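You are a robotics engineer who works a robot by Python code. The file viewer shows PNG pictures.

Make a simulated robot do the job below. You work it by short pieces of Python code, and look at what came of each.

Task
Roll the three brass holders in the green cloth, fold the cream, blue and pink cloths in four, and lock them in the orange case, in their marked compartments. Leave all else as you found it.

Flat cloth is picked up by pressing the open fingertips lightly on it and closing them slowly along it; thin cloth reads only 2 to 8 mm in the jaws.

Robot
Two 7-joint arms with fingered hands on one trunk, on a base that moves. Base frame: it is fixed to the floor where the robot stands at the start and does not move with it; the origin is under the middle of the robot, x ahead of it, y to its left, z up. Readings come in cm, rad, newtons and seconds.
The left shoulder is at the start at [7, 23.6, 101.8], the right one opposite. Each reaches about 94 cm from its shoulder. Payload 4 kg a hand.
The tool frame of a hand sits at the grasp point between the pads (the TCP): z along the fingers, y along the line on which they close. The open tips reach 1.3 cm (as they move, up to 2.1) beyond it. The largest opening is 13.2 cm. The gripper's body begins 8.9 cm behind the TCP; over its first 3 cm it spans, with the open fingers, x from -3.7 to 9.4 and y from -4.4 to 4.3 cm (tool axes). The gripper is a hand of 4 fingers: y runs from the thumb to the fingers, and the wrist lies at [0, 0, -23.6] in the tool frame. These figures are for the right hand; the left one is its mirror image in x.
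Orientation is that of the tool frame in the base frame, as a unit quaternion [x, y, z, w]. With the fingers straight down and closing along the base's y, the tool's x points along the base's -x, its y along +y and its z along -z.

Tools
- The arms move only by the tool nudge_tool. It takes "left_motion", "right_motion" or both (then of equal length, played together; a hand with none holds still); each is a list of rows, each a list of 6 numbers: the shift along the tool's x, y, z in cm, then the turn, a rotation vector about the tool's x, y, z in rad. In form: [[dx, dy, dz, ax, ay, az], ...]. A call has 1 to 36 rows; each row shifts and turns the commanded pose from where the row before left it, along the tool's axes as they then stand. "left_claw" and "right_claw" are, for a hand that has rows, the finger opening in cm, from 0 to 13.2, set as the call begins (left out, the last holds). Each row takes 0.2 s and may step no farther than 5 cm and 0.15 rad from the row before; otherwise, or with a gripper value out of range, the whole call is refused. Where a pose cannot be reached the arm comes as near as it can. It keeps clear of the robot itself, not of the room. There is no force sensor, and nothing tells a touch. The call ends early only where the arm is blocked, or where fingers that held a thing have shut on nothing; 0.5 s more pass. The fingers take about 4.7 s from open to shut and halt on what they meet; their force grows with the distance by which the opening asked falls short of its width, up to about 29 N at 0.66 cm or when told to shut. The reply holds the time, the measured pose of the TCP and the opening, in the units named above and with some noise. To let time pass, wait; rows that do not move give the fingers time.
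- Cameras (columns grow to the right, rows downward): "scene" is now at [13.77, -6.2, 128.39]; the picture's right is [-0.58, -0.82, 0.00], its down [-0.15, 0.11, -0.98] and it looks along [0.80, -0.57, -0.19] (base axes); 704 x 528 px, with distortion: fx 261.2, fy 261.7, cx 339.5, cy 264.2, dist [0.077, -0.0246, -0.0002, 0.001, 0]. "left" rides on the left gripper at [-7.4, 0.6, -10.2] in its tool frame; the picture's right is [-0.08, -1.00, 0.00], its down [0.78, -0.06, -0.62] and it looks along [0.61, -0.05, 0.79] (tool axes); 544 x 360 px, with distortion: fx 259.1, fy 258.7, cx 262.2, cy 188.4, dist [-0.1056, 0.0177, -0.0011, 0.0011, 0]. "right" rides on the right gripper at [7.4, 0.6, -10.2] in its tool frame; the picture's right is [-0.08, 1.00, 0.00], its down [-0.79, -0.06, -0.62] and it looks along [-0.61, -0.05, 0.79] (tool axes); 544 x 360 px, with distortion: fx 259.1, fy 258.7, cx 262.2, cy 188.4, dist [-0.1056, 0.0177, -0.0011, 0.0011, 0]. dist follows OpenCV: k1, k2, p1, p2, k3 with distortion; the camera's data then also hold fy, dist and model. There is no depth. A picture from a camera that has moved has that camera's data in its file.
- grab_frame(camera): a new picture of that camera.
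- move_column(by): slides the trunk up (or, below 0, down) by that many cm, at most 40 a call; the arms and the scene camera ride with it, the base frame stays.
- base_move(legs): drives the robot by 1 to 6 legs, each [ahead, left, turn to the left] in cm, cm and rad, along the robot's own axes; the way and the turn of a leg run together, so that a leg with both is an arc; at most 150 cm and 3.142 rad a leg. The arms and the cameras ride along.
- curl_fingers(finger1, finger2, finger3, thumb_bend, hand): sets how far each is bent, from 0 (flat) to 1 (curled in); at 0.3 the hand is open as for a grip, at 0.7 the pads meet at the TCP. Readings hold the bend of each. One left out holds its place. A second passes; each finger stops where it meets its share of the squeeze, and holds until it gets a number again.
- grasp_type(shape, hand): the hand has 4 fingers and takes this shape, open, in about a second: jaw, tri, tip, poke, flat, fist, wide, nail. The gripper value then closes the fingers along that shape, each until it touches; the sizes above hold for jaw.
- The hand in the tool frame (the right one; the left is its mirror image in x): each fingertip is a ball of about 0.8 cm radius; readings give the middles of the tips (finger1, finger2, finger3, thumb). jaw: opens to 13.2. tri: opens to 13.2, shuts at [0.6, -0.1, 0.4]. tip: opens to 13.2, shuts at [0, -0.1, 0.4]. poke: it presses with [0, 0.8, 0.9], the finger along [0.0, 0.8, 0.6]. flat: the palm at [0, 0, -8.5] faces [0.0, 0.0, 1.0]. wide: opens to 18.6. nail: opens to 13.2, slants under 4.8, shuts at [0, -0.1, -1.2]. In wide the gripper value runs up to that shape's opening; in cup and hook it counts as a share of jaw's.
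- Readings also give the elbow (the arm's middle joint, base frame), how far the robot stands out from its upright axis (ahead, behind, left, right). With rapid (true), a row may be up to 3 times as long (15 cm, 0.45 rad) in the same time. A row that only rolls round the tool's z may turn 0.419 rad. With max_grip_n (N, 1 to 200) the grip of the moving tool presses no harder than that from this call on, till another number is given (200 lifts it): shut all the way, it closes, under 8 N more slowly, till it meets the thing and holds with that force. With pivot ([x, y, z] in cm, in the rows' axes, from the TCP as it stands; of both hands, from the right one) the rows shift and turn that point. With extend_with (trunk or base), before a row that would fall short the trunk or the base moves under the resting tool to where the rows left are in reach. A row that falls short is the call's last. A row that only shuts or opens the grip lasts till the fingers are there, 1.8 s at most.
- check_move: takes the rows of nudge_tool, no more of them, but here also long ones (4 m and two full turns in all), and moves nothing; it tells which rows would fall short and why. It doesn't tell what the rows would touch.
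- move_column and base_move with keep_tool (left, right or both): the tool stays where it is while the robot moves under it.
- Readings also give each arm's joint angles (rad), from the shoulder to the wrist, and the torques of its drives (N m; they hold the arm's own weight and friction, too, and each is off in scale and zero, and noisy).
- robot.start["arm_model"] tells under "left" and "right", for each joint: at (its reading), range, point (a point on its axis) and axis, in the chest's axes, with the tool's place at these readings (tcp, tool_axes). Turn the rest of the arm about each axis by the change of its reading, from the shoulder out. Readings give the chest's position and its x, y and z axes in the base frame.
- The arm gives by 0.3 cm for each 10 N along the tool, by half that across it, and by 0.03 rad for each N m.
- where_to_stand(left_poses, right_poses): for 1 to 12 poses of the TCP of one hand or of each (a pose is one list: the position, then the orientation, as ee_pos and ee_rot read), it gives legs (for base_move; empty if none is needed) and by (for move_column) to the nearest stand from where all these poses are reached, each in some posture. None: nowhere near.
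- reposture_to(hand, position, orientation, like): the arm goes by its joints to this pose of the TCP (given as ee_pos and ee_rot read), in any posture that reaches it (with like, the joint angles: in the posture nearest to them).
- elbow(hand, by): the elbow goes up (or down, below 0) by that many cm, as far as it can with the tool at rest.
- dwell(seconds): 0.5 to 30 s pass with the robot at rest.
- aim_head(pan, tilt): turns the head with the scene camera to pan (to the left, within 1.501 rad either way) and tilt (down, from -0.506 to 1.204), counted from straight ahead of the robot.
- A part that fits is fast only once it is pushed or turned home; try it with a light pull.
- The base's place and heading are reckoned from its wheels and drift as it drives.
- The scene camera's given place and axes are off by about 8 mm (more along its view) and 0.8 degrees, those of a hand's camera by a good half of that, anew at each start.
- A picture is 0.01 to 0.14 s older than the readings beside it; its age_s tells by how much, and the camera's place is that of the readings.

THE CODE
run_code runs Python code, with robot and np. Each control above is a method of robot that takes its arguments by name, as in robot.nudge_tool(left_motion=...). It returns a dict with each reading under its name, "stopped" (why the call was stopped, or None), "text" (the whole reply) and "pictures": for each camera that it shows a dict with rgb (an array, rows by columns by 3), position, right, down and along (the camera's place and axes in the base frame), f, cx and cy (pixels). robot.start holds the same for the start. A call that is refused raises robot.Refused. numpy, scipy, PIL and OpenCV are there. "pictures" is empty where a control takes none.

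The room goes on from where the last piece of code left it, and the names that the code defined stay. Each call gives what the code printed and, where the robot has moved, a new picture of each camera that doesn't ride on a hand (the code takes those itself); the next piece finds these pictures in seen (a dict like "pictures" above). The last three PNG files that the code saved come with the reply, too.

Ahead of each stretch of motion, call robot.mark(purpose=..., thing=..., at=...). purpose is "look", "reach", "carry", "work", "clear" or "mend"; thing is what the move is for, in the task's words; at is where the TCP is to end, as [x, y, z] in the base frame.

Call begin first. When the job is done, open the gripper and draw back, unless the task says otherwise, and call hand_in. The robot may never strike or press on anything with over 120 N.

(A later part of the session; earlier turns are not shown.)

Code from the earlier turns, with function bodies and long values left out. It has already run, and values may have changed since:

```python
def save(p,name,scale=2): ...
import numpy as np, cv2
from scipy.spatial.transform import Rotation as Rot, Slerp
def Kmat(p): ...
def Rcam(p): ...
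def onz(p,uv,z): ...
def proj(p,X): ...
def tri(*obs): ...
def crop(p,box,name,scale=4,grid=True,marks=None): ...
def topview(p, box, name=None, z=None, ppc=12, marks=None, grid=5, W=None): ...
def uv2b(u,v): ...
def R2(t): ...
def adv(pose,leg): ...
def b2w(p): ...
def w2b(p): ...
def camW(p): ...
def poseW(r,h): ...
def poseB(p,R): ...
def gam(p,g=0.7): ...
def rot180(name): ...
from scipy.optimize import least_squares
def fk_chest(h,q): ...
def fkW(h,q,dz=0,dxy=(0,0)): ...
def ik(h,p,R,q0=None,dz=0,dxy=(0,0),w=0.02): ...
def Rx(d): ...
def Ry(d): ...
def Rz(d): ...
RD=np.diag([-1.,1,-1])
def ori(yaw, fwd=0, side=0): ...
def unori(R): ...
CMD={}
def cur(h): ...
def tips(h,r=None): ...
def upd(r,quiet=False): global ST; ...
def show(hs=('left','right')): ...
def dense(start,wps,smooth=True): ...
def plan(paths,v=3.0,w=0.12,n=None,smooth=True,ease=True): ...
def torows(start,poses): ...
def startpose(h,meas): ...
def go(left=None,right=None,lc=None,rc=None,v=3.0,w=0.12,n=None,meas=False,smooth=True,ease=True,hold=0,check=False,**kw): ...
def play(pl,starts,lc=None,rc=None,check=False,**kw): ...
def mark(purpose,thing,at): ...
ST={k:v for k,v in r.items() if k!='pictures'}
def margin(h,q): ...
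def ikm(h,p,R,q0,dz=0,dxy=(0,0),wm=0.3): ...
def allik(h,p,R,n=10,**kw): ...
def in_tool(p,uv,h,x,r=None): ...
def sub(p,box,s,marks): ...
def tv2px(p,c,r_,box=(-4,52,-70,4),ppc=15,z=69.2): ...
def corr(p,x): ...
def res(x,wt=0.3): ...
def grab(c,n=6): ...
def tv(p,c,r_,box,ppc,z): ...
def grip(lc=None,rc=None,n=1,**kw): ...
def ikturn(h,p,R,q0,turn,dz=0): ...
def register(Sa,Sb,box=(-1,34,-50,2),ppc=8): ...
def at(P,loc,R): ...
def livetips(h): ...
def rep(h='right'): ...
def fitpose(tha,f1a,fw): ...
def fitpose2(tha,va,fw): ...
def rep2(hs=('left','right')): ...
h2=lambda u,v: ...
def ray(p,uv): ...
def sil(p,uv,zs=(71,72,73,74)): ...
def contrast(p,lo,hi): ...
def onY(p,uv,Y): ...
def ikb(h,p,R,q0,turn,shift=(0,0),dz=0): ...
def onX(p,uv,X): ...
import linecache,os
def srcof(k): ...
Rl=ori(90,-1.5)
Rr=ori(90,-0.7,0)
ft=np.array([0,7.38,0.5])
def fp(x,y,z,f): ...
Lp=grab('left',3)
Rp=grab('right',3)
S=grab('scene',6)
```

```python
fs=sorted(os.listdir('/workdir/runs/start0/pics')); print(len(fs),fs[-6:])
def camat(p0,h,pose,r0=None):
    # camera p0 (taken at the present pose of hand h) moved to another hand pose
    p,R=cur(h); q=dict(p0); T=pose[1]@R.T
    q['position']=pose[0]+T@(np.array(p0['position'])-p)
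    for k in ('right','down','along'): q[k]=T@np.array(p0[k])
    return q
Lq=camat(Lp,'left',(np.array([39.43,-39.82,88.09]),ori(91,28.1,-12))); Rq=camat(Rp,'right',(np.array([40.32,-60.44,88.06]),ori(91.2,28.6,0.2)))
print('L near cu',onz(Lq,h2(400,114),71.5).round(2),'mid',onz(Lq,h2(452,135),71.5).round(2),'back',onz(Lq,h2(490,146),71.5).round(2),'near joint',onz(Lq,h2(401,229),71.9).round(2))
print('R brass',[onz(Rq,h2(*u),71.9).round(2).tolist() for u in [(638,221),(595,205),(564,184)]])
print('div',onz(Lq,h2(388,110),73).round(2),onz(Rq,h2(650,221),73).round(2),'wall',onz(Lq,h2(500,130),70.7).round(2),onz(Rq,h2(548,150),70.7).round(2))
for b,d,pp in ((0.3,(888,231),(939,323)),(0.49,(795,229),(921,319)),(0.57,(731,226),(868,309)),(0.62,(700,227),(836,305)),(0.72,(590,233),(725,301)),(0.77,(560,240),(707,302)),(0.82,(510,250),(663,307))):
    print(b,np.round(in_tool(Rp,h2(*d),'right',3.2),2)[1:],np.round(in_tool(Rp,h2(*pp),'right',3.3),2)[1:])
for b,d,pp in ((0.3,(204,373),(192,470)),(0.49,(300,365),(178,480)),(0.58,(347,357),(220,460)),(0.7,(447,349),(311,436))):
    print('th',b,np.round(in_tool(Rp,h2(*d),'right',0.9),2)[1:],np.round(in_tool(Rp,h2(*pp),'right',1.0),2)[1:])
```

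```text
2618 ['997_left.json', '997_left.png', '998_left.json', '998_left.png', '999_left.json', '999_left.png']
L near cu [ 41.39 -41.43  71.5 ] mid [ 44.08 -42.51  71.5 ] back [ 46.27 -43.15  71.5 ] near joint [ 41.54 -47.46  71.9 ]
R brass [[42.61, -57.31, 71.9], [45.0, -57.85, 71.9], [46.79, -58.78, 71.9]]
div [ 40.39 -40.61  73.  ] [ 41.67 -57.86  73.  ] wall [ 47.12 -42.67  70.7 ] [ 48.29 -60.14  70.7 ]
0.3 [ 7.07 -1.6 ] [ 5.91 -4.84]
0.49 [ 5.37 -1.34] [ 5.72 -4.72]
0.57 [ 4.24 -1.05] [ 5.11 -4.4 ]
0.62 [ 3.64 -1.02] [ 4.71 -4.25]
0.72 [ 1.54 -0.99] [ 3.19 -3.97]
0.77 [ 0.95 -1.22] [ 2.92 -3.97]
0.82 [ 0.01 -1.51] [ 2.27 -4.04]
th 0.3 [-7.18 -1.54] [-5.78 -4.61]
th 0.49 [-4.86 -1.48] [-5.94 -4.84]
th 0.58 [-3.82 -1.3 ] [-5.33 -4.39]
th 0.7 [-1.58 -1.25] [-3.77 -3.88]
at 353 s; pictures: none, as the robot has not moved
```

```python
FB=np.array([0,0.3,0.49,0.57,0.62,0.72,0.77,0.82,1.0])
FT=np.array([[10.25,-1.2],[7.4,0.5],[4.3,0.5],[2.85,0.5],[2.1,0.5],[0.1,0.45],[-0.9,0.1],[-2.0,-0.6],[-2.2,-4.4]])
FD=np.array([[8.8,-2.7],[7.07,-1.6],[5.37,-1.34],[4.24,-1.05],[3.64,-1.02],[1.54,-1.0],[0.95,-1.22],[0.0,-1.5],[-1.3,-2.5]])
FP=np.array([[6.3,-5.2],[5.9,-4.84],[5.72,-4.72],[5.11,-4.4],[4.71,-4.25],[3.19,-3.97],[2.92,-3.97],[2.27,-4.04],[1.8,-4.0]])
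def spheres(h,bends):
    sg=1 if h=='right' else -1; out=[]; names=[]
    for i,(x,b) in enumerate(zip((2.3*sg,0,-2.3*sg,0),bends)):
        s=-1 if i==3 else 1
        J=[np.array([2.7,-8.9])]+[np.array([np.interp(b,FB,A[:,0]),np.interp(b,FB,A[:,1])]) for A in (FP,FD,FT)]
        rr=[1.25,1.1,0.95,0.8]
        for k in range(3):
            for t in np.linspace(0,1,5):
                q=J[k]+(J[k+1]-J[k])*t; out.append([x,s*q[0]-(0.1 if i==3 else 0),q[1]-(0.1 if i==3 else 0),rr[k]+(rr[k+1]-rr[k])*t]); names.append('f%d.%d'%(i+1,k))
    for x in (-2.5,2.5):
        for y in (-2.9,2.9):
            for z in (-10.4,-13): out.append([x,y,z,1.6]); names.append('palm')
    out.append([-4.5*sg,0,-12,1.6]); names.append('block')
    for z in (-16,-20,-23.6): out.append([0,0,z,4.3]); names.append('wrist')
    out.append([8.2*sg,0.6,-11.2,2.0]); names.append('cam'); out.append([5*sg,0.6,-13,1.0]); names.append('cam')
    return np.array(out),names
CO=np.array([44.2,-50.8,0]); CY=2.6   # slot centre, yaw of the case
def caseloc(P): return (P-CO)@Rz(CY)
BOX={'div':([-3.55,-15.6,70],[-3.2,15.6,73.0]),'back':([3.3,-16,70],[3.8,16,76.7]),'lw':([-19,15.5,70],[3.8,16,76.7]),'rw':([-19,-16,70],[3.8,-15.5,76.7]),'front':([-19,-16,70],[-18.5,16,76.7])}
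def bdist(P,lo,hi):
    d=np.maximum(np.array(lo)-P,P-np.array(hi)); return np.linalg.norm(np.maximum(d,0),axis=1)+np.minimum(d.max(1),0)
def clear(h,p,R,bends,extra=None):
    sp,nm=spheres(h,bends); P=caseloc(p+sp[:,:3]@R.T); res={}
    for k,(lo,hi) in {**BOX,**(extra or {})}.items():
        d=bdist(P,lo,hi)-sp[:,3]; i=d.argmin(); res[k]=(round(float(d[i]),1),nm[i])
    d=-(P-np.array([4.1,0,76.8]))@np.array([np.cos(.227),0,-np.sin(.227)])-sp[:,3]; d[P[:,2]<76]=9; i=d.argmin(); res['lid']=(round(float(d[i]),1),nm[i])
    return res
def hh(pl,Rl,bl,pr,Rr,br):
    a,_=spheres('left',bl); b,_=spheres('right',br); A=pl+a[:,:3]@Rl.T; B=pr+b[:,:3]@Rr.T
    return round(float((np.linalg.norm(A[:,None]-B[None],axis=2)-a[:,3][:,None]-b[:,3][None]).min()),1)
def HR(h,t,lean,yaw=0): return Rz(yaw)@Ry(-t)@Rx(-lean if h=='left' else lean)@Rz(180 if h=='left' else 0)@RD
qL=np.array([1.747,-0.105,-2.161,0.749,-0.796,0.119,-1.8]); qR=np.array([1.719,0.18,-2.194,0.607,-0.749,0.346,0.5])
for nm,cu,br in (('mid',(44.1,-41.7),(45.0,-58.9)),('back',(46.3,-42.3),(46.8,-59.7))):
  for t in (30,35,40):
    for lean,tb in ((28,0.35),(34,0.35),(28,0.45)):
        TT=np.array([0,-np.interp(tb,FB,FT[:,0])-0.1,0.4]); B=(1,1,1,tb)
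        Rl=HR('left',t,lean,3); Rr=HR('right',t,lean,3); pl=at([*cu,71.5],TT,Rl); pr=at([*br,71.5],TT,Rr)
        ql,e1=ikm('left',pl,Rl,qL); qr,e2=ikm('right',pr,Rr,qR)
        cl=clear('left',pl,Rl,B); cr=clear('right',pr,Rr,B)
        print(nm,t,lean,tb,'q4 %.2f %.2f e %.2f %.2f m %.2f %.2f'%(ql[3],qr[3],e1,e2,margin('left',ql),margin('right',qr)),'hh',hh(pl,Rl,B,pr,Rr,B),{k:v for k,v in cl.items() if v[0]<1.5},{k:v for k,v in cr.items() if v[0]<1.5})
```

```text
mid 30 28 0.35 q4 0.56 0.40 e 0.01 0.01 m 0.31 0.32 hh 4.2 {'div': (0.9, 'f1.1')} {'div': (0.9, 'f1.1')}
mid 30 34 0.35 q4 0.70 0.21 e 0.00 0.20 m 0.43 0.18 hh 5.9 {'div': (1.2, 'f1.1')} {'div': (1.2, 'f1.1')}
mid 30 28 0.45 q4 0.59 0.26 e 0.00 0.08 m 0.36 0.17 hh 7.1 {'div': (0.2, 'f1.1')} {'div': (0.2, 'f1.1')}
mid 35 28 0.35 q4 0.73 0.58 e 0.00 0.00 m 0.40 0.54 hh 4.2 {'div': (0.7, 'f1.1')} {'div': (0.6, 'f1.1')}
mid 35 34 0.35 q4 0.87 0.47 e 0.00 0.01 m 0.50 0.43 hh 5.9 {'div': (1.0, 'f4.1')} {'div': (1.0, 'f1.1')}
mid 35 28 0.45 q4 0.78 0.48 e 0.00 0.01 m 0.44 0.45 hh 7.1 {'div': (-0.1, 'f1.1')} {'div': (-0.1, 'f1.1')}
mid 40 28 0.35 q4 0.88 0.73 e 0.00 0.00 m 0.45 0.70 hh 4.2 {'div': (0.5, 'f1.1')} {'div': (0.5, 'f1.1')}
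mid 40 34 0.35 q4 0.97 0.62 e 0.00 0.00 m 0.53 0.59 hh 5.9 {'div': (0.7, 'f4.1')} {'div': (0.8, 'f1.1')}
mid 40 28 0.45 q4 0.91 0.64 e 0.00 0.00 m 0.49 0.60 hh 7.1 {'div': (-0.2, 'f1.1')} {'div': (-0.3, 'f1.1')}
back 30 28 0.35 q4 0.41 0.19 e 0.01 0.70 m 0.16 0.12 hh 4.4 {'div': (1.2, 'f1.1'), 'back': (0.0, 'f4.2'), 'lid': (1.2, 'f3.1')} {'div': (1.0, 'f1.1'), 'back': (0.3, 'f4.2')}
back 30 34 0.35 q4 0.51 0.18 e 0.01 1.49 m 0.30 0.15 hh 6.1 {'div': (1.3, 'f1.1'), 'back': (0.0, 'f4.2'), 'lid': (1.4, 'f3.1')} {'div': (1.2, 'f1.1'), 'back': (0.3, 'f4.2')}
back 30 28 0.45 q4 0.44 0.18 e 0.01 1.30 m 0.20 0.12 hh 7.2 {'div': (0.9, 'f1.1'), 'back': (0.0, 'f4.2'), 'lid': (0.7, 'f3.1')} {'div': (0.7, 'f1.1'), 'back': (0.3, 'f4.2'), 'lid': (1.0, 'f3.1')}
back 35 28 0.35 q4 0.51 0.36 e 0.01 0.02 m 0.27 0.32 hh 4.4 {'div': (0.7, 'f1.1'), 'back': (0.0, 'f4.2')} {'div': (0.5, 'f1.1'), 'back': (0.3, 'f4.2')}
back 35 34 0.35 q4 0.64 0.19 e 0.00 0.52 m 0.40 0.16 hh 6.1 {'div': (0.8, 'f1.1'), 'back': (0.0, 'f4.2')} {'div': (0.7, 'f1.1'), 'back': (0.3, 'f4.2')}
back 35 28 0.45 q4 0.54 0.20 e 0.01 0.32 m 0.31 0.17 hh 7.2 {'div': (0.6, 'f1.1'), 'back': (0.0, 'f4.2'), 'lid': (1.1, 'f3.1')} {'div': (0.3, 'f1.1'), 'back': (0.3, 'f4.2'), 'lid': (1.4, 'f3.1')}
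back 40 28 0.35 q4 0.68 0.55 e 0.00 0.00 m 0.37 0.51 hh 4.4 {'div': (0.2, 'f1.1'), 'back': (0.0, 'f4.2')} {'div': (0.0, 'f1.1'), 'back': (0.3, 'f4.2')}
back 40 34 0.35 q4 0.80 0.40 e 0.00 0.01 m 0.46 0.36 hh 6.1 {'div': (0.3, 'f1.1'), 'back': (0.0, 'f4.2')} {'div': (0.2, 'f1.1'), 'back': (0.3, 'f4.2')}
back 40 28 0.45 q4 0.71 0.43 e 0.00 0.01 m 0.41 0.39 hh 7.2 {'div': (0.1, 'f1.1'), 'back': (0.0, 'f4.2')} {'div': (-0.1, 'f1.2'), 'back': (0.3, 'f4.2')}
at 353 s; pictures: none, as the robot has not moved
```

```python
mark('mend','middle brass holder (fell out of the roll)',[44.5,-50.2,76])
upd(robot.curl_fingers(finger1=1.0,finger2=1.0,finger3=1.0,thumb_bend=0.33,hand='left')); upd(robot.curl_fingers(finger1=1.0,finger2=1.0,finger3=1.0,thumb_bend=0.33,hand='right'))
TT=np.array([0,-7.05,0.4])
def TP(h,P,t,lean=None,yaw=3):
    R=HR(h,t,lean or (32 if h=='left' else 29),yaw); return (at(P,TT,R),R)
wl=[([16,-12,84],ori(115,12,-6)),([29,-31,88],HR('left',24,22,-20)),TP('left',[41.5,-40.3,80],33),TP('left',[43.8,-40.6,76],33)+(1.3,)]
wr=[([18,-33,84],ori(65,14,6)),([30,-51,88],HR('right',24,20,20)),TP('right',[42.4,-60.2,80],33),TP('right',[44.7,-60.0,76],33)+(1.3,)]
r_=go(left=wl,right=wr,check=True,meas=True)
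if 'every row' in r_['text']:
    go(left=wl,right=wr,v=3.0,meas=True); show()
    Lp=grab('left',6); Rp=grab('right',6); save(gam(Lp),'l.png'); save(gam(Rp),'r.png')
    S=grab('scene',6); crop(gam(S),(290,150,470,300),'s.png',6)
```

```text
23 rows: every row is in reach
left fingertips at the last pose, as now bent (base frame): [[97.0, -18.4, 78.4], [97.7, -16.6, 79.7], [100.3, -15.0, 80.3], [95.1, -13.0, 76.0]]
right fingertips at the last pose, as now bent (base frame): [[104.3, -21.0, 78.3], [104.9, -19.2, 79.6], [103.1, -17.0, 81.7], [113.5, -20.1, 76.3]]
left [ 41.87 -46.46  79.53] [163.5  29.4 -35.5] w 5.7 q [1.724, 0.093, -1.911, 0.977, -0.637, 0.026, 1.093] tau [25.52, 0.44, 7.69, -2.41, 1.5, -0.18, 0.1]
   tips [[38.34, -42.34, 80.4], [40.19, -42.3, 81.69], [42.24, -42.17, 82.97], [43.78, -40.61, 76.2]] bend [1.0, 1.0, 1.0, 0.31]
right [ 42.43 -54.09  79.46] [20.7 27.  34.6] w 5.7 q [1.662, 0.276, -1.913, 0.494, -0.78, 0.777, 0.204] tau [26.72, -0.85, 4.58, -2.46, 1.07, 0.39, -0.06]
   tips [[39.2, -58.35, 80.54], [41.21, -58.24, 81.81], [43.06, -58.09, 83.11], [44.82, -59.86, 76.36]] bend [1.0, 1.0, 1.0, 0.31]
t 361.4 chest z 101.8
at 361 s; pictures: scene, l.png, r.png, s.png
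```

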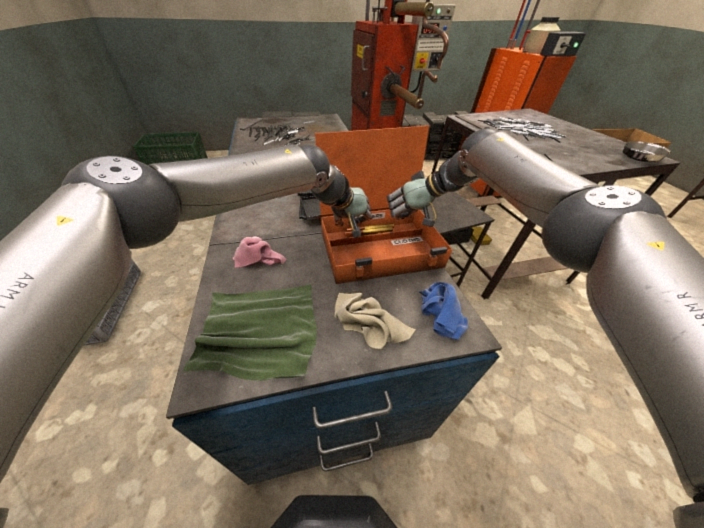

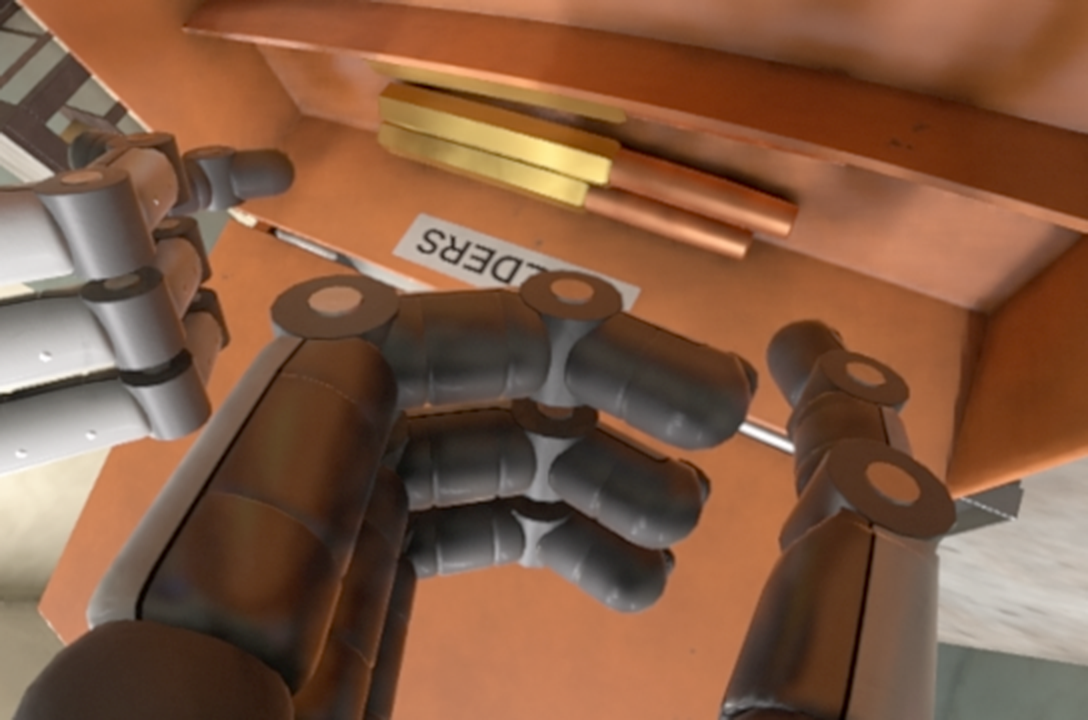

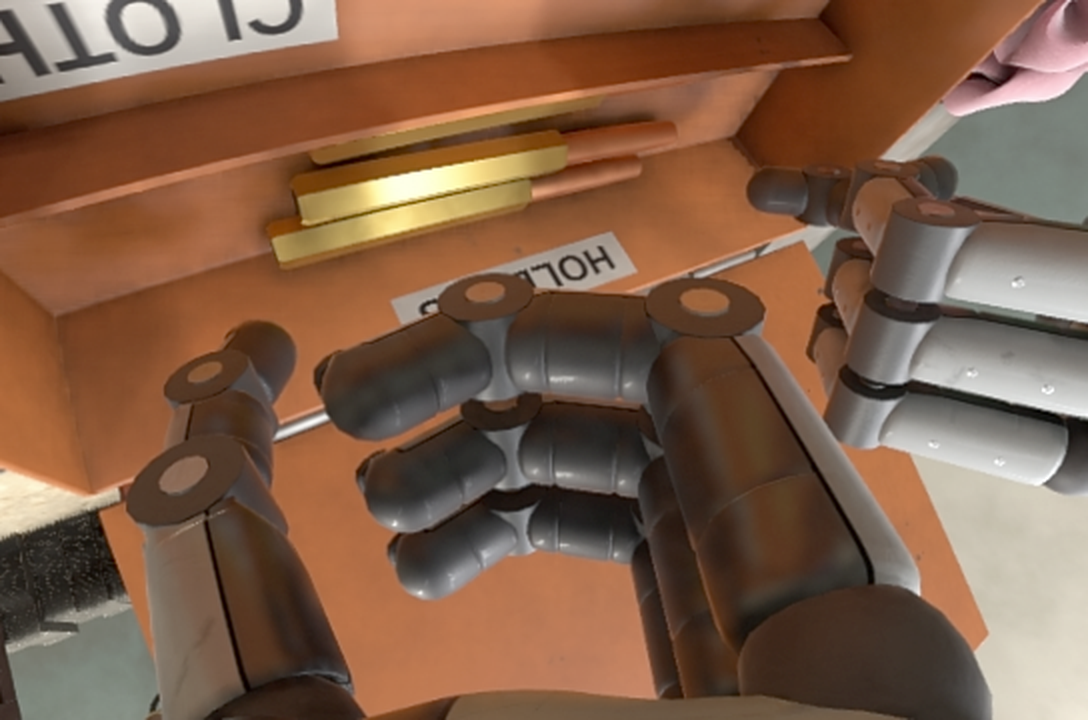

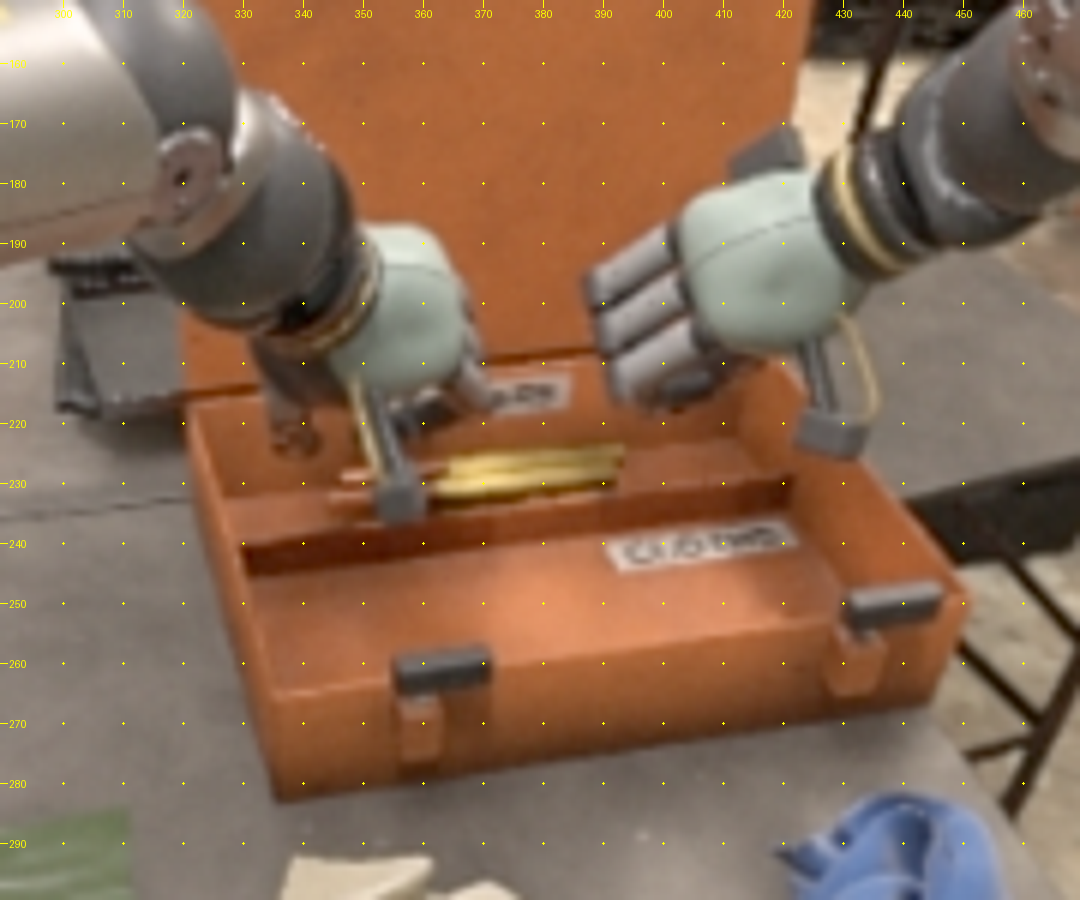

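```python
mL=proj(Lp,[tips('left')[3],tips('right')[3]]); mR=proj(Rp,[tips('left')[3],tips('right')[3]]); print(mL,mR)
crop(gam(Lp),(110,20,440,200),'l.png',4,marks=mL); crop(gam(Rp),(100,35,420,200),'r.png',4,marks=mR)
print([np.round(in_tool(Rp,h2(*u),'right',x),2) for u,x in (((485,292),3.2),((704,300),3.3))],ST['right_fingertips'],ST['left_fingertips'])
```

```text
[[398.39 180.34]
 [146.97  95.06]] [[386.61  93.09]
 [132.19 174.24]]
[array([ 3.2 , -0.45, -3.3 ]), array([ 3.3 ,  2.72, -4.14])] [[2.31, -2.22, -4.42], [-0.07, -2.26, -4.38], [-2.33, -2.19, -4.42], [0.0, -6.96, 0.44]] [[-2.3, -2.29, -4.43], [-0.05, -2.21, -4.46], [2.38, -2.26, -4.43], [0.02, -6.98, 0.34]]
at 361 s; pictures: l.png, r.png
```

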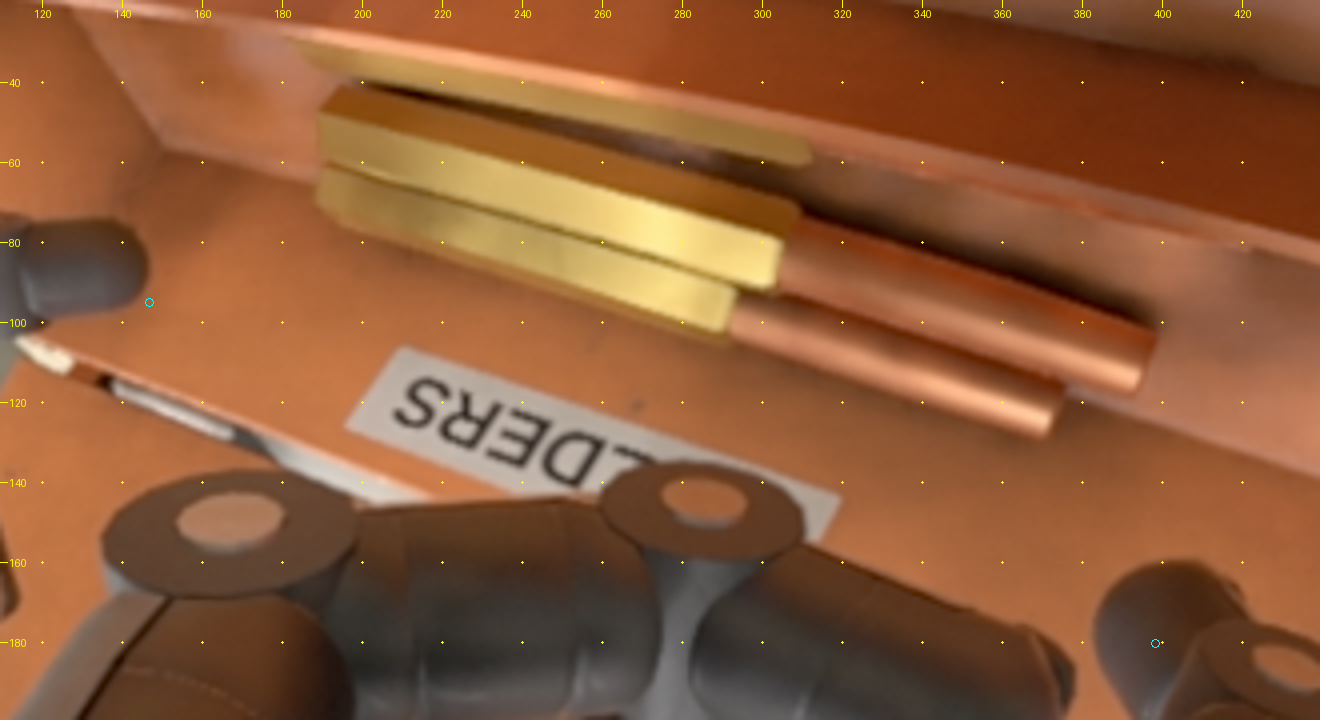

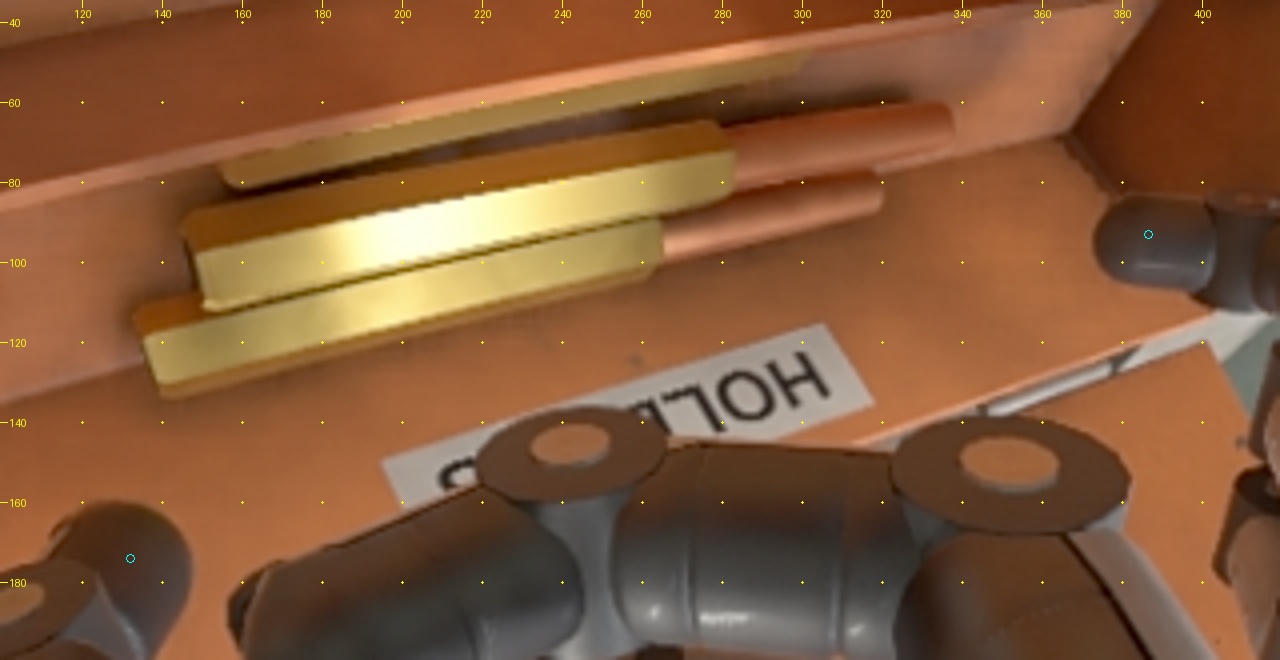

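```python
PTS={'midcu':((396,109.5),(337,65.5)),'backcu':((373.5,122.5),(319.5,82)),'midj':((304.5,79.5),(281.5,72)),'backj':((293,91.5),(263.5,89.5)),'midbr':((190,48),(148.5,97.5)),'backbr':((189,61.5),(135,118.5)),
'Lth':((400,177),(385,94.5)),'Rth':((134.5,86.5),(130.5,176.5)),'lab1':((210,106),(195,150)),'lab2':((319.5,144),(305.5,115.5)),'cR':((150,56.5),(28,158)),'cL':((492,156),(367,68)),'divR':((92,14),None),}
PTS={k:v for k,v in PTS.items() if v[1] is not None}
def moved(p,x,piv=None):
    q=dict(p); T=Rot.from_rotvec(x[:3]).as_matrix(); piv=np.array(p['position']) if piv is None else piv
    q['position']=piv+T@(np.array(p['position'])-piv)+x[3:6]
    for k in ('right','down','along'): q[k]=T@np.array(p[k])
    return q
tl,tr=tips('left')[3],tips('right')[3]
X0=np.array([tri((Lp,a),(Rp,b))[0] for a,b in PTS.values()]); names=list(PTS)
def f(x):
    A=moved(Lp,x[:6],tl); B=moved(Rp,x[6:12],tr); X=x[12:].reshape(-1,3)
    return np.r_[(proj(A,X)-[v[0] for v in PTS.values()]).ravel()/0.8,(proj(B,X)-[v[1] for v in PTS.values()]).ravel()/0.8,x[:3]/0.03,x[3:6]/0.3,x[6:9]/0.012,x[9:12]/0.15,(X[names.index('Lth')]-tl)/0.3,(X[names.index('Rth')]-tr)/0.2]
so=least_squares(f,np.r_[np.zeros(12),X0.ravel()]); X=so.x[12:].reshape(-1,3)
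print(np.degrees(so.x[:3]).round(2),so.x[3:6].round(2),np.degrees(so.x[6:9]).round(2),so.x[9:12].round(2),'rms',np.sqrt(np.mean(so.fun[:4*len(X)]**2)).round(2))
for k,x in zip(names,X): print(k,x.round(2))
print(tl.round(2),tr.round(2))
```

```text
[ 0.52 -1.46  2.04] [ 0.39  0.12 -0.01] [0.02 0.24 0.44] [-0.05  0.01 -0.03] rms 0.25
midcu [ 44.76 -41.96  71.59]
backcu [ 46.57 -42.91  71.63]
midj [ 44.47 -47.91  71.75]
backj [ 46.18 -48.9   71.63]
midbr [ 44.52 -57.59  71.77]
backbr [ 46.25 -58.65  71.7 ]
Lth [ 43.82 -40.54  76.16]
Rth [ 44.72 -59.96  76.45]
lab1 [ 47.91 -55.43  74.19]
lab2 [ 47.41 -45.67  74.15]
cR [ 48.54 -65.98  70.79]
cL [ 47.11 -35.13  70.47]
[ 43.78 -40.61  76.2 ] [ 44.82 -59.86  76.36]
at 361 s; pictures: none, as the robot has not moved
```

```python
TG={'left':np.array([44.7,-40.5,71.65]),'right':np.array([45.05,-59.3,71.5])}
go(left=[TP('left',[44.6,-40.5,73.5],33),TP('left',TG['left'],33)+(0.6,)],right=[TP('right',[45.0,-59.5,73.4],33),TP('right',TG['right'],33)+(0.6,)],v=1.0)
def thumbs():
    for h in ('left','right'): print(h,'cmd',(CMD[h][0]+CMD[h][1]@TT).round(2),'tip',tips(h)[3].round(2),'bend',ST[h+'_bend'][3],'tau',ST[h+'_joint torques'])
thumbs()
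def look2(bl=(130,60,460,260),br=(80,60,410,260)):
    global Lp,Rp
    Lp=grab('left',6); Rp=grab('right',6)
    crop(gam(Lp),bl,'l.png',4,marks=proj(Lp,[tips('left')[3]])); crop(gam(Rp),br,'r.png',4,marks=proj(Rp,[tips('right')[3]]))
look2()
```

```text
left cmd [ 44.7  -40.5   71.65] tip [ 44.7  -40.53  71.89] bend 0.31 tau [26.07, 0.64, 7.58, -3.15, 1.57, -0.07, -0.03]
right cmd [ 45.05 -59.3   71.5 ] tip [ 45.25 -59.11  71.81] bend 0.31 tau [26.21, -0.77, 3.93, -2.16, 0.96, 0.15, -0.13]
at 363 s; pictures: scene, l.png, r.png
```

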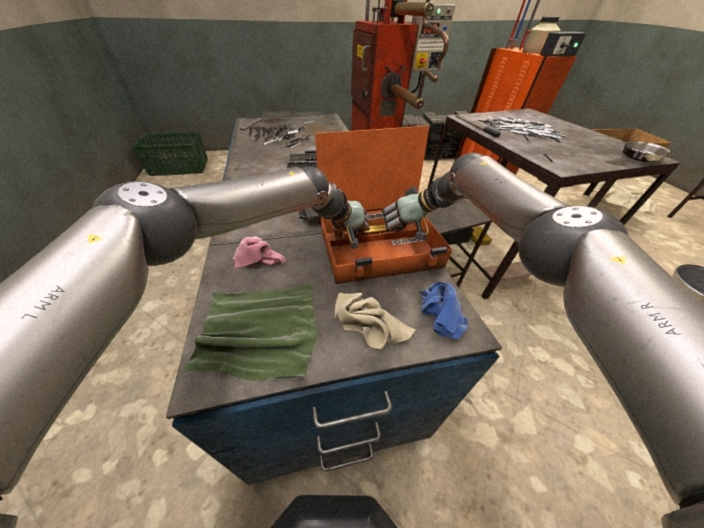

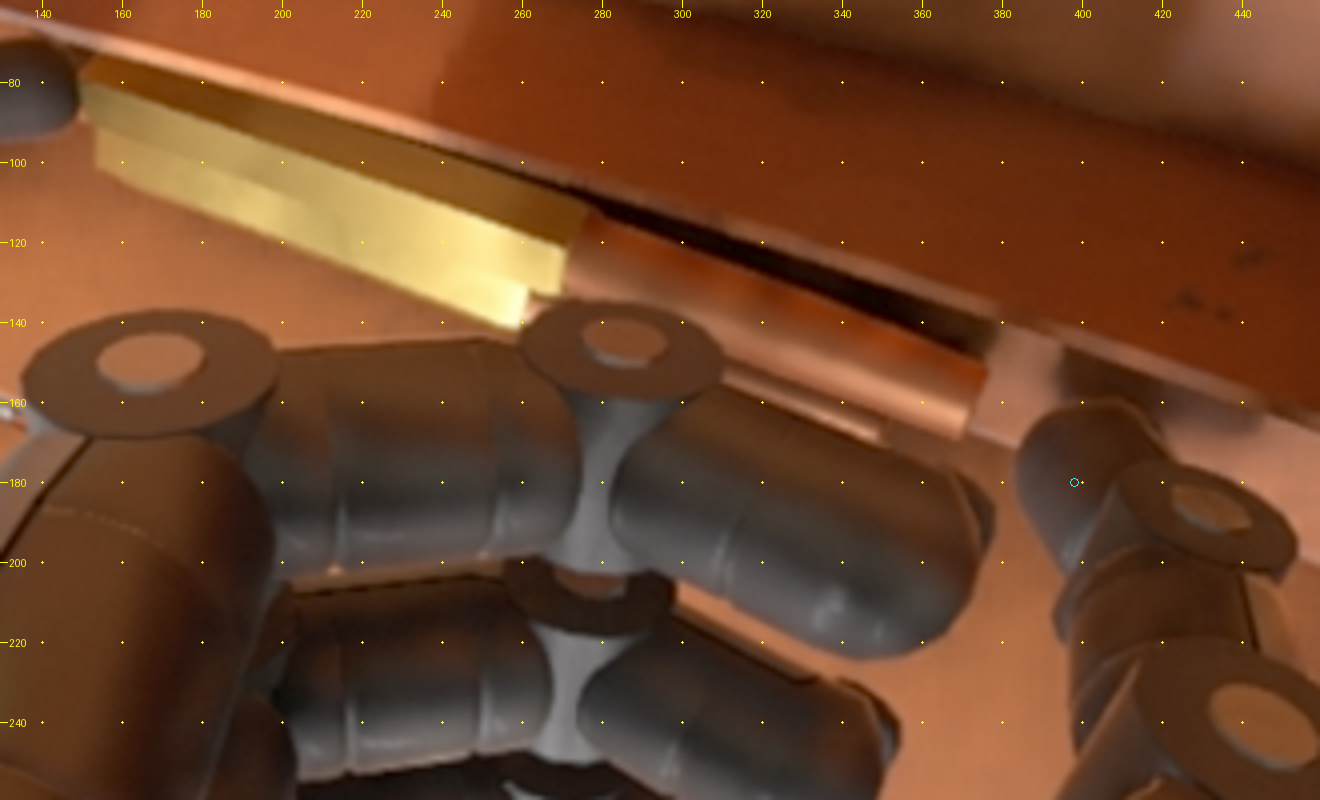

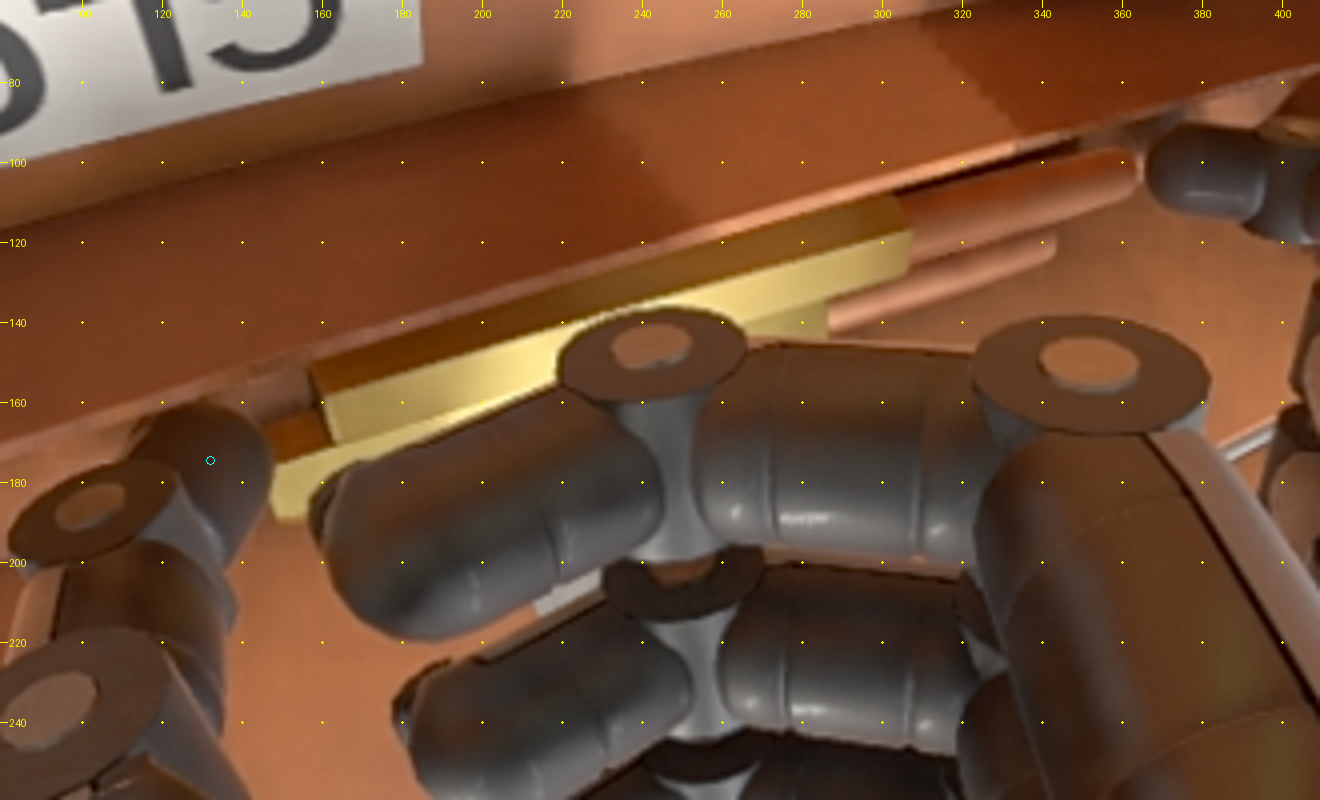

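```python
TG['left']+=[0,-0.2,-0.33]; TG['right']+=[-0.05,0.2,-0.38]
go(left=[TP('left',TG['left'],33)],right=[TP('right',TG['right'],33)],n=2,ease=False); thumbs(); look2()
```

```text
left cmd [ 44.7  -40.7   71.32] tip [ 44.74 -40.44  71.69] bend 0.32 tau [22.6, 0.56, 6.0, -2.48, 0.42, 0.23, 0.13]
right cmd [ 45.   -59.1   71.12] tip [ 45.23 -59.34  71.8 ] bend 0.33 tau [23.47, 0.6, 2.97, -2.49, 0.3, 0.03, 0.07]
at 364 s; pictures: scene, l.png, r.png
```

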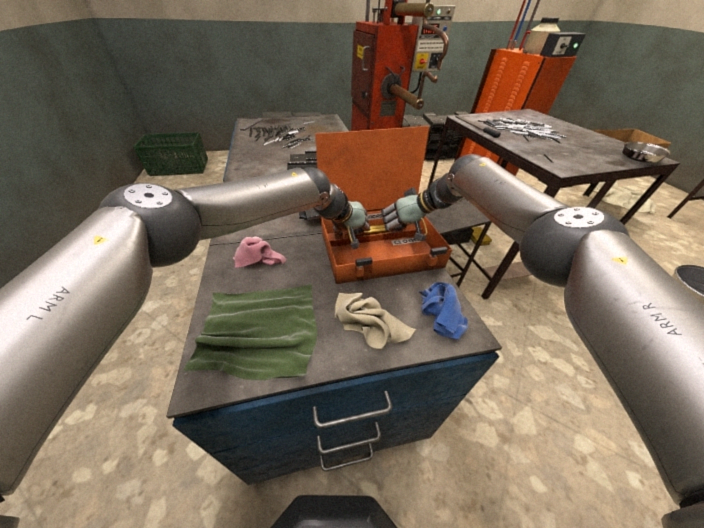

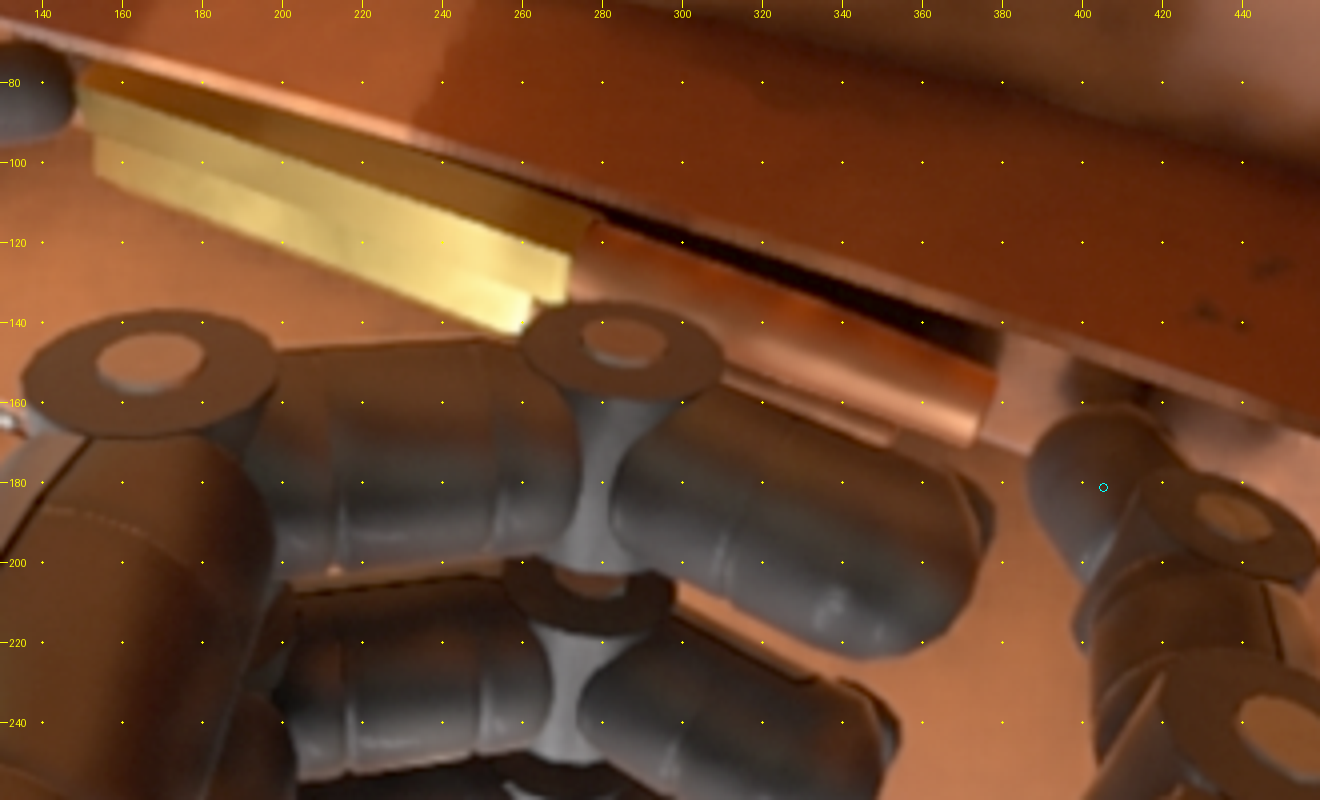

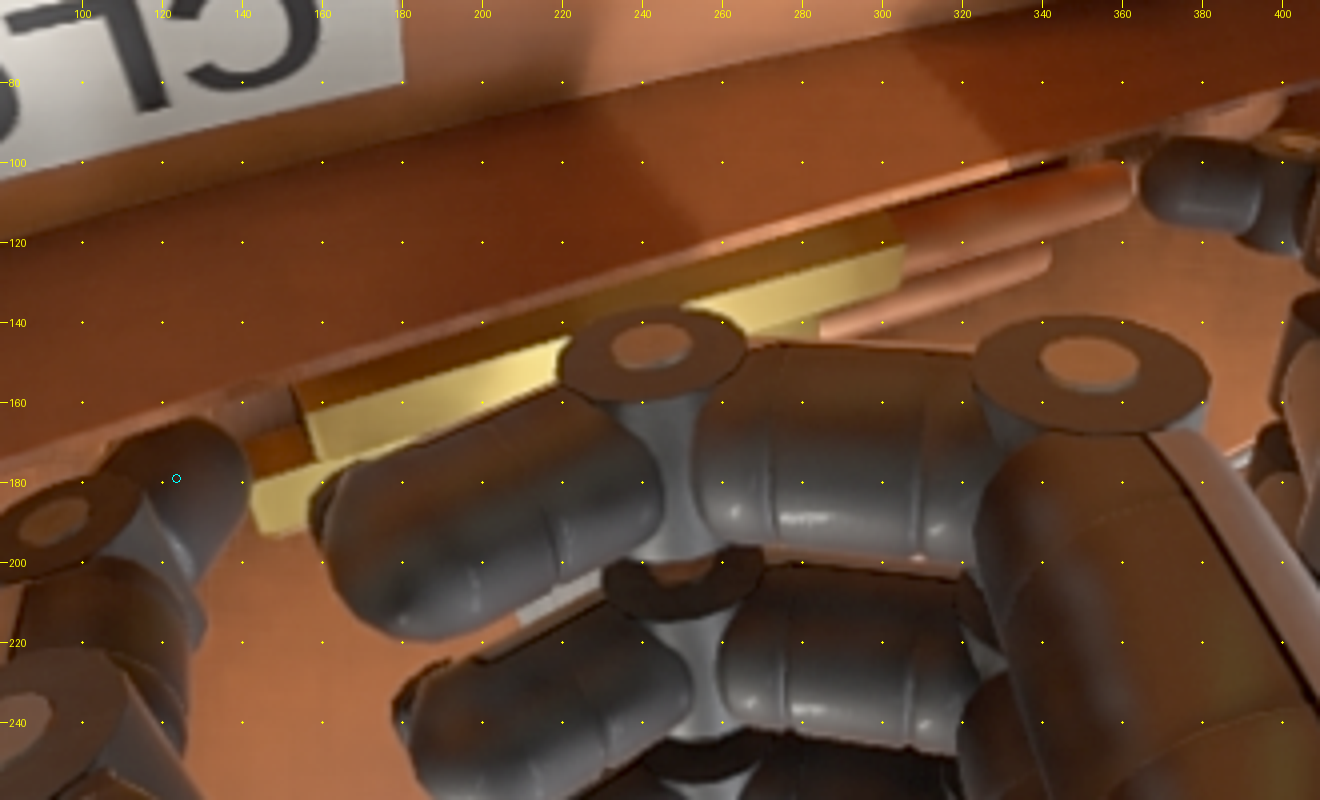

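```python
mark('mend','middle brass holder, grip by its ends',[44.8,-49.8,71.6])
TG={'left':np.array([44.62,-42.4,71.6]),'right':np.array([44.85,-57.35,71.55])}
go(left=[TP('left',[44.62,-41.0,71.5],33),TP('left',TG['left'],33)],right=[TP('right',[44.88,-58.75,71.45],33),TP('right',TG['right'],33)],v=0.35,ease=False); thumbs(); look2()
```

```text
left cmd [ 44.62 -42.4   71.6 ] tip [ 44.47 -41.58  71.94] bend 0.33 tau [25.1, -0.17, 7.89, -2.12, 1.88, -0.06, 0.05]
right cmd [ 44.85 -57.35  71.55] tip [ 44.98 -58.48  71.86] bend 0.32 tau [25.89, -2.34, 5.5, -0.96, 1.35, 0.85, -0.06]
at 366 s; pictures: scene, l.png, r.png
```

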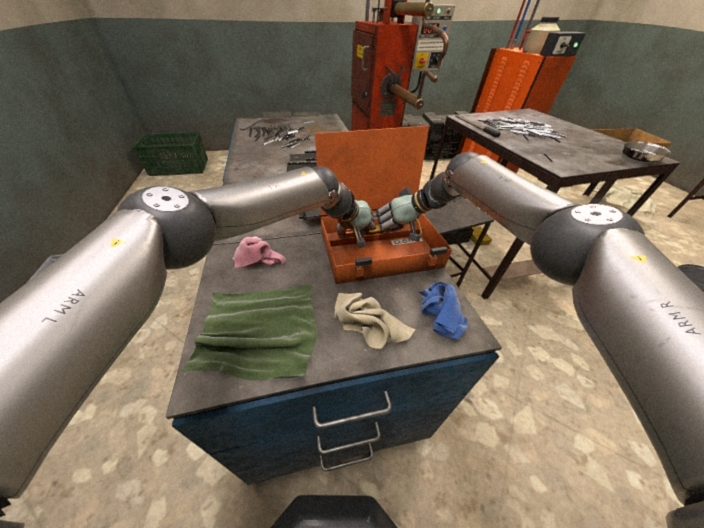

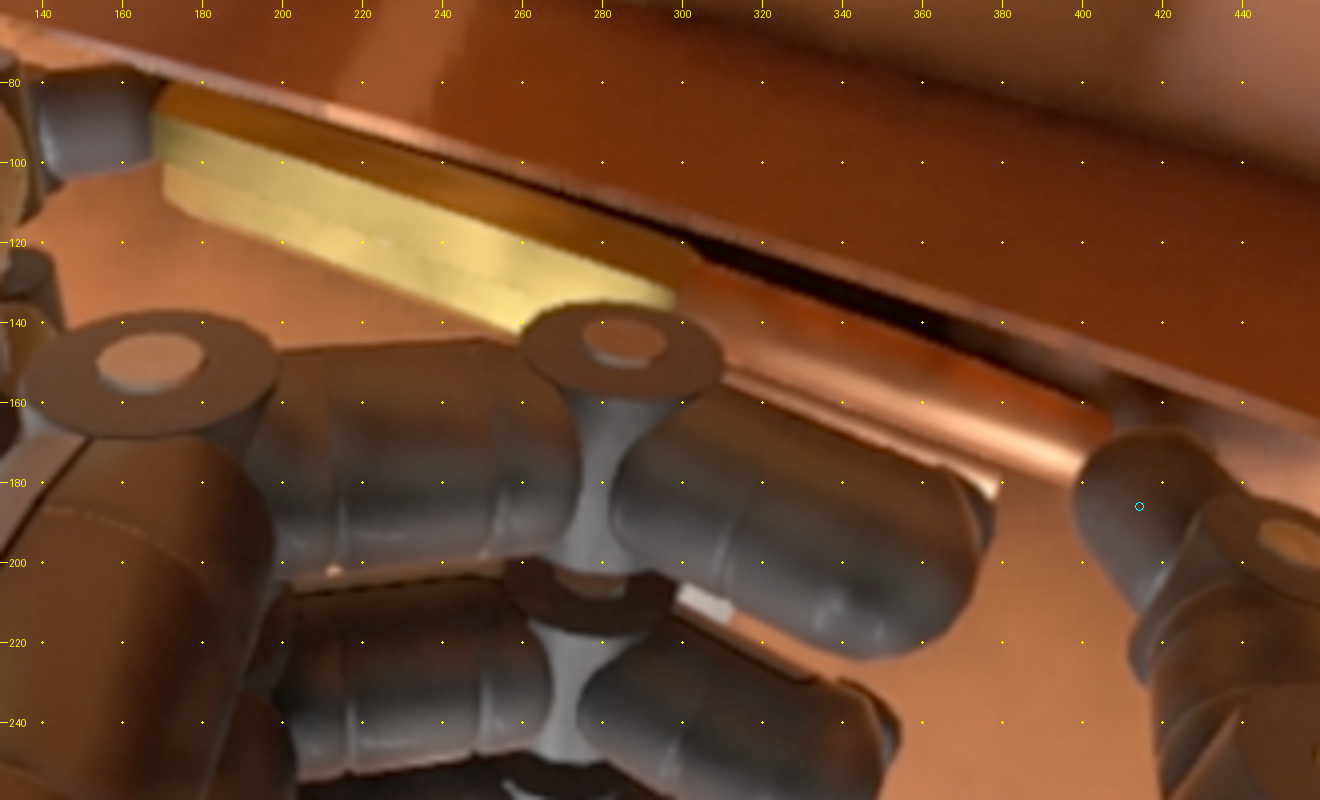

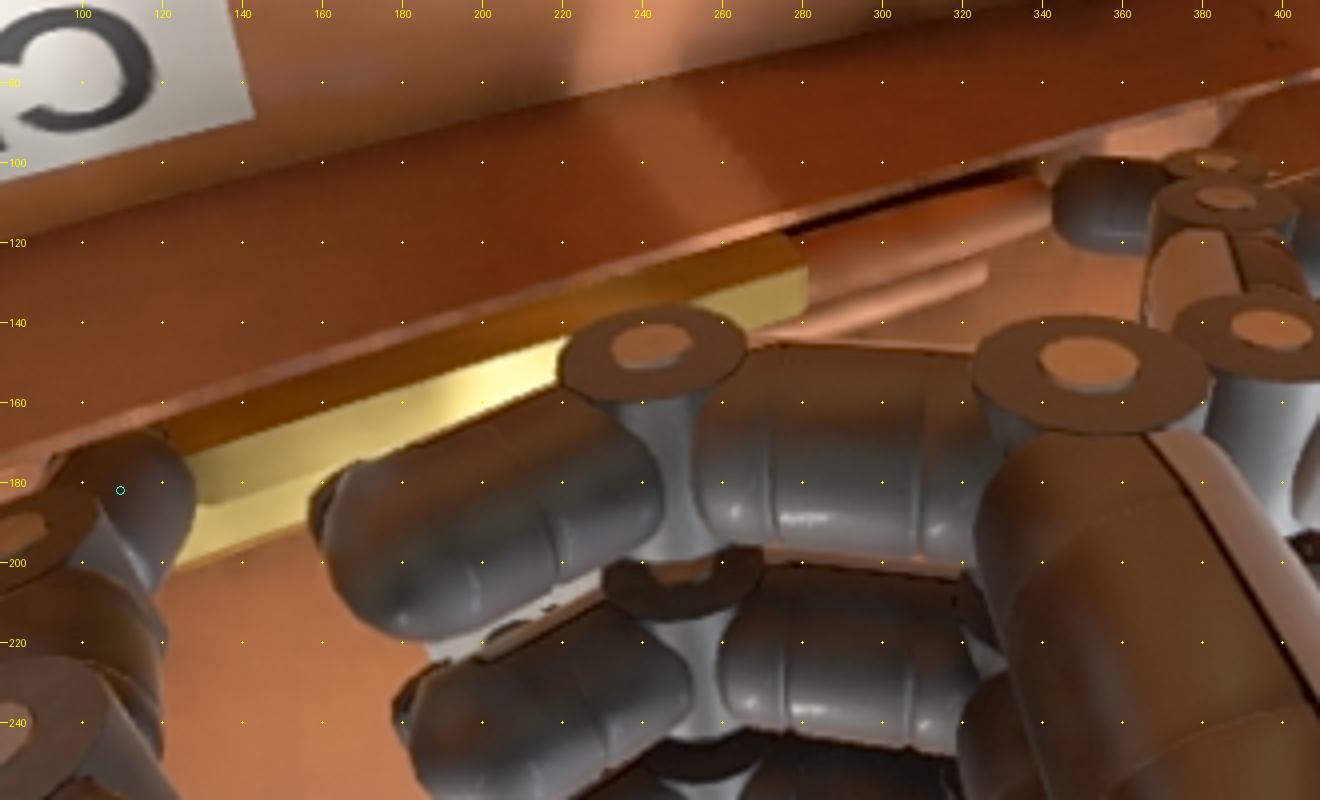

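```python
TG['left']+=[0.05,-0.1,1.5]; TG['right']+=[0,0.1,1.5]
go(left=[TP('left',TG['left'],33)],right=[TP('right',TG['right'],33)],v=0.4); thumbs(); look2()
```

```text
left cmd [ 44.67 -42.5   73.1 ] tip [ 44.69 -42.04  73.32] bend 0.32 tau [25.7, 0.37, 7.76, -2.76, 1.66, -0.21, 0.04]
right cmd [ 44.85 -57.25  73.05] tip [ 44.97 -57.63  73.38] bend 0.32 tau [26.02, -0.19, 4.88, -1.77, 1.22, 0.36, -0.12]
at 367 s; pictures: scene, l.png, r.png
```

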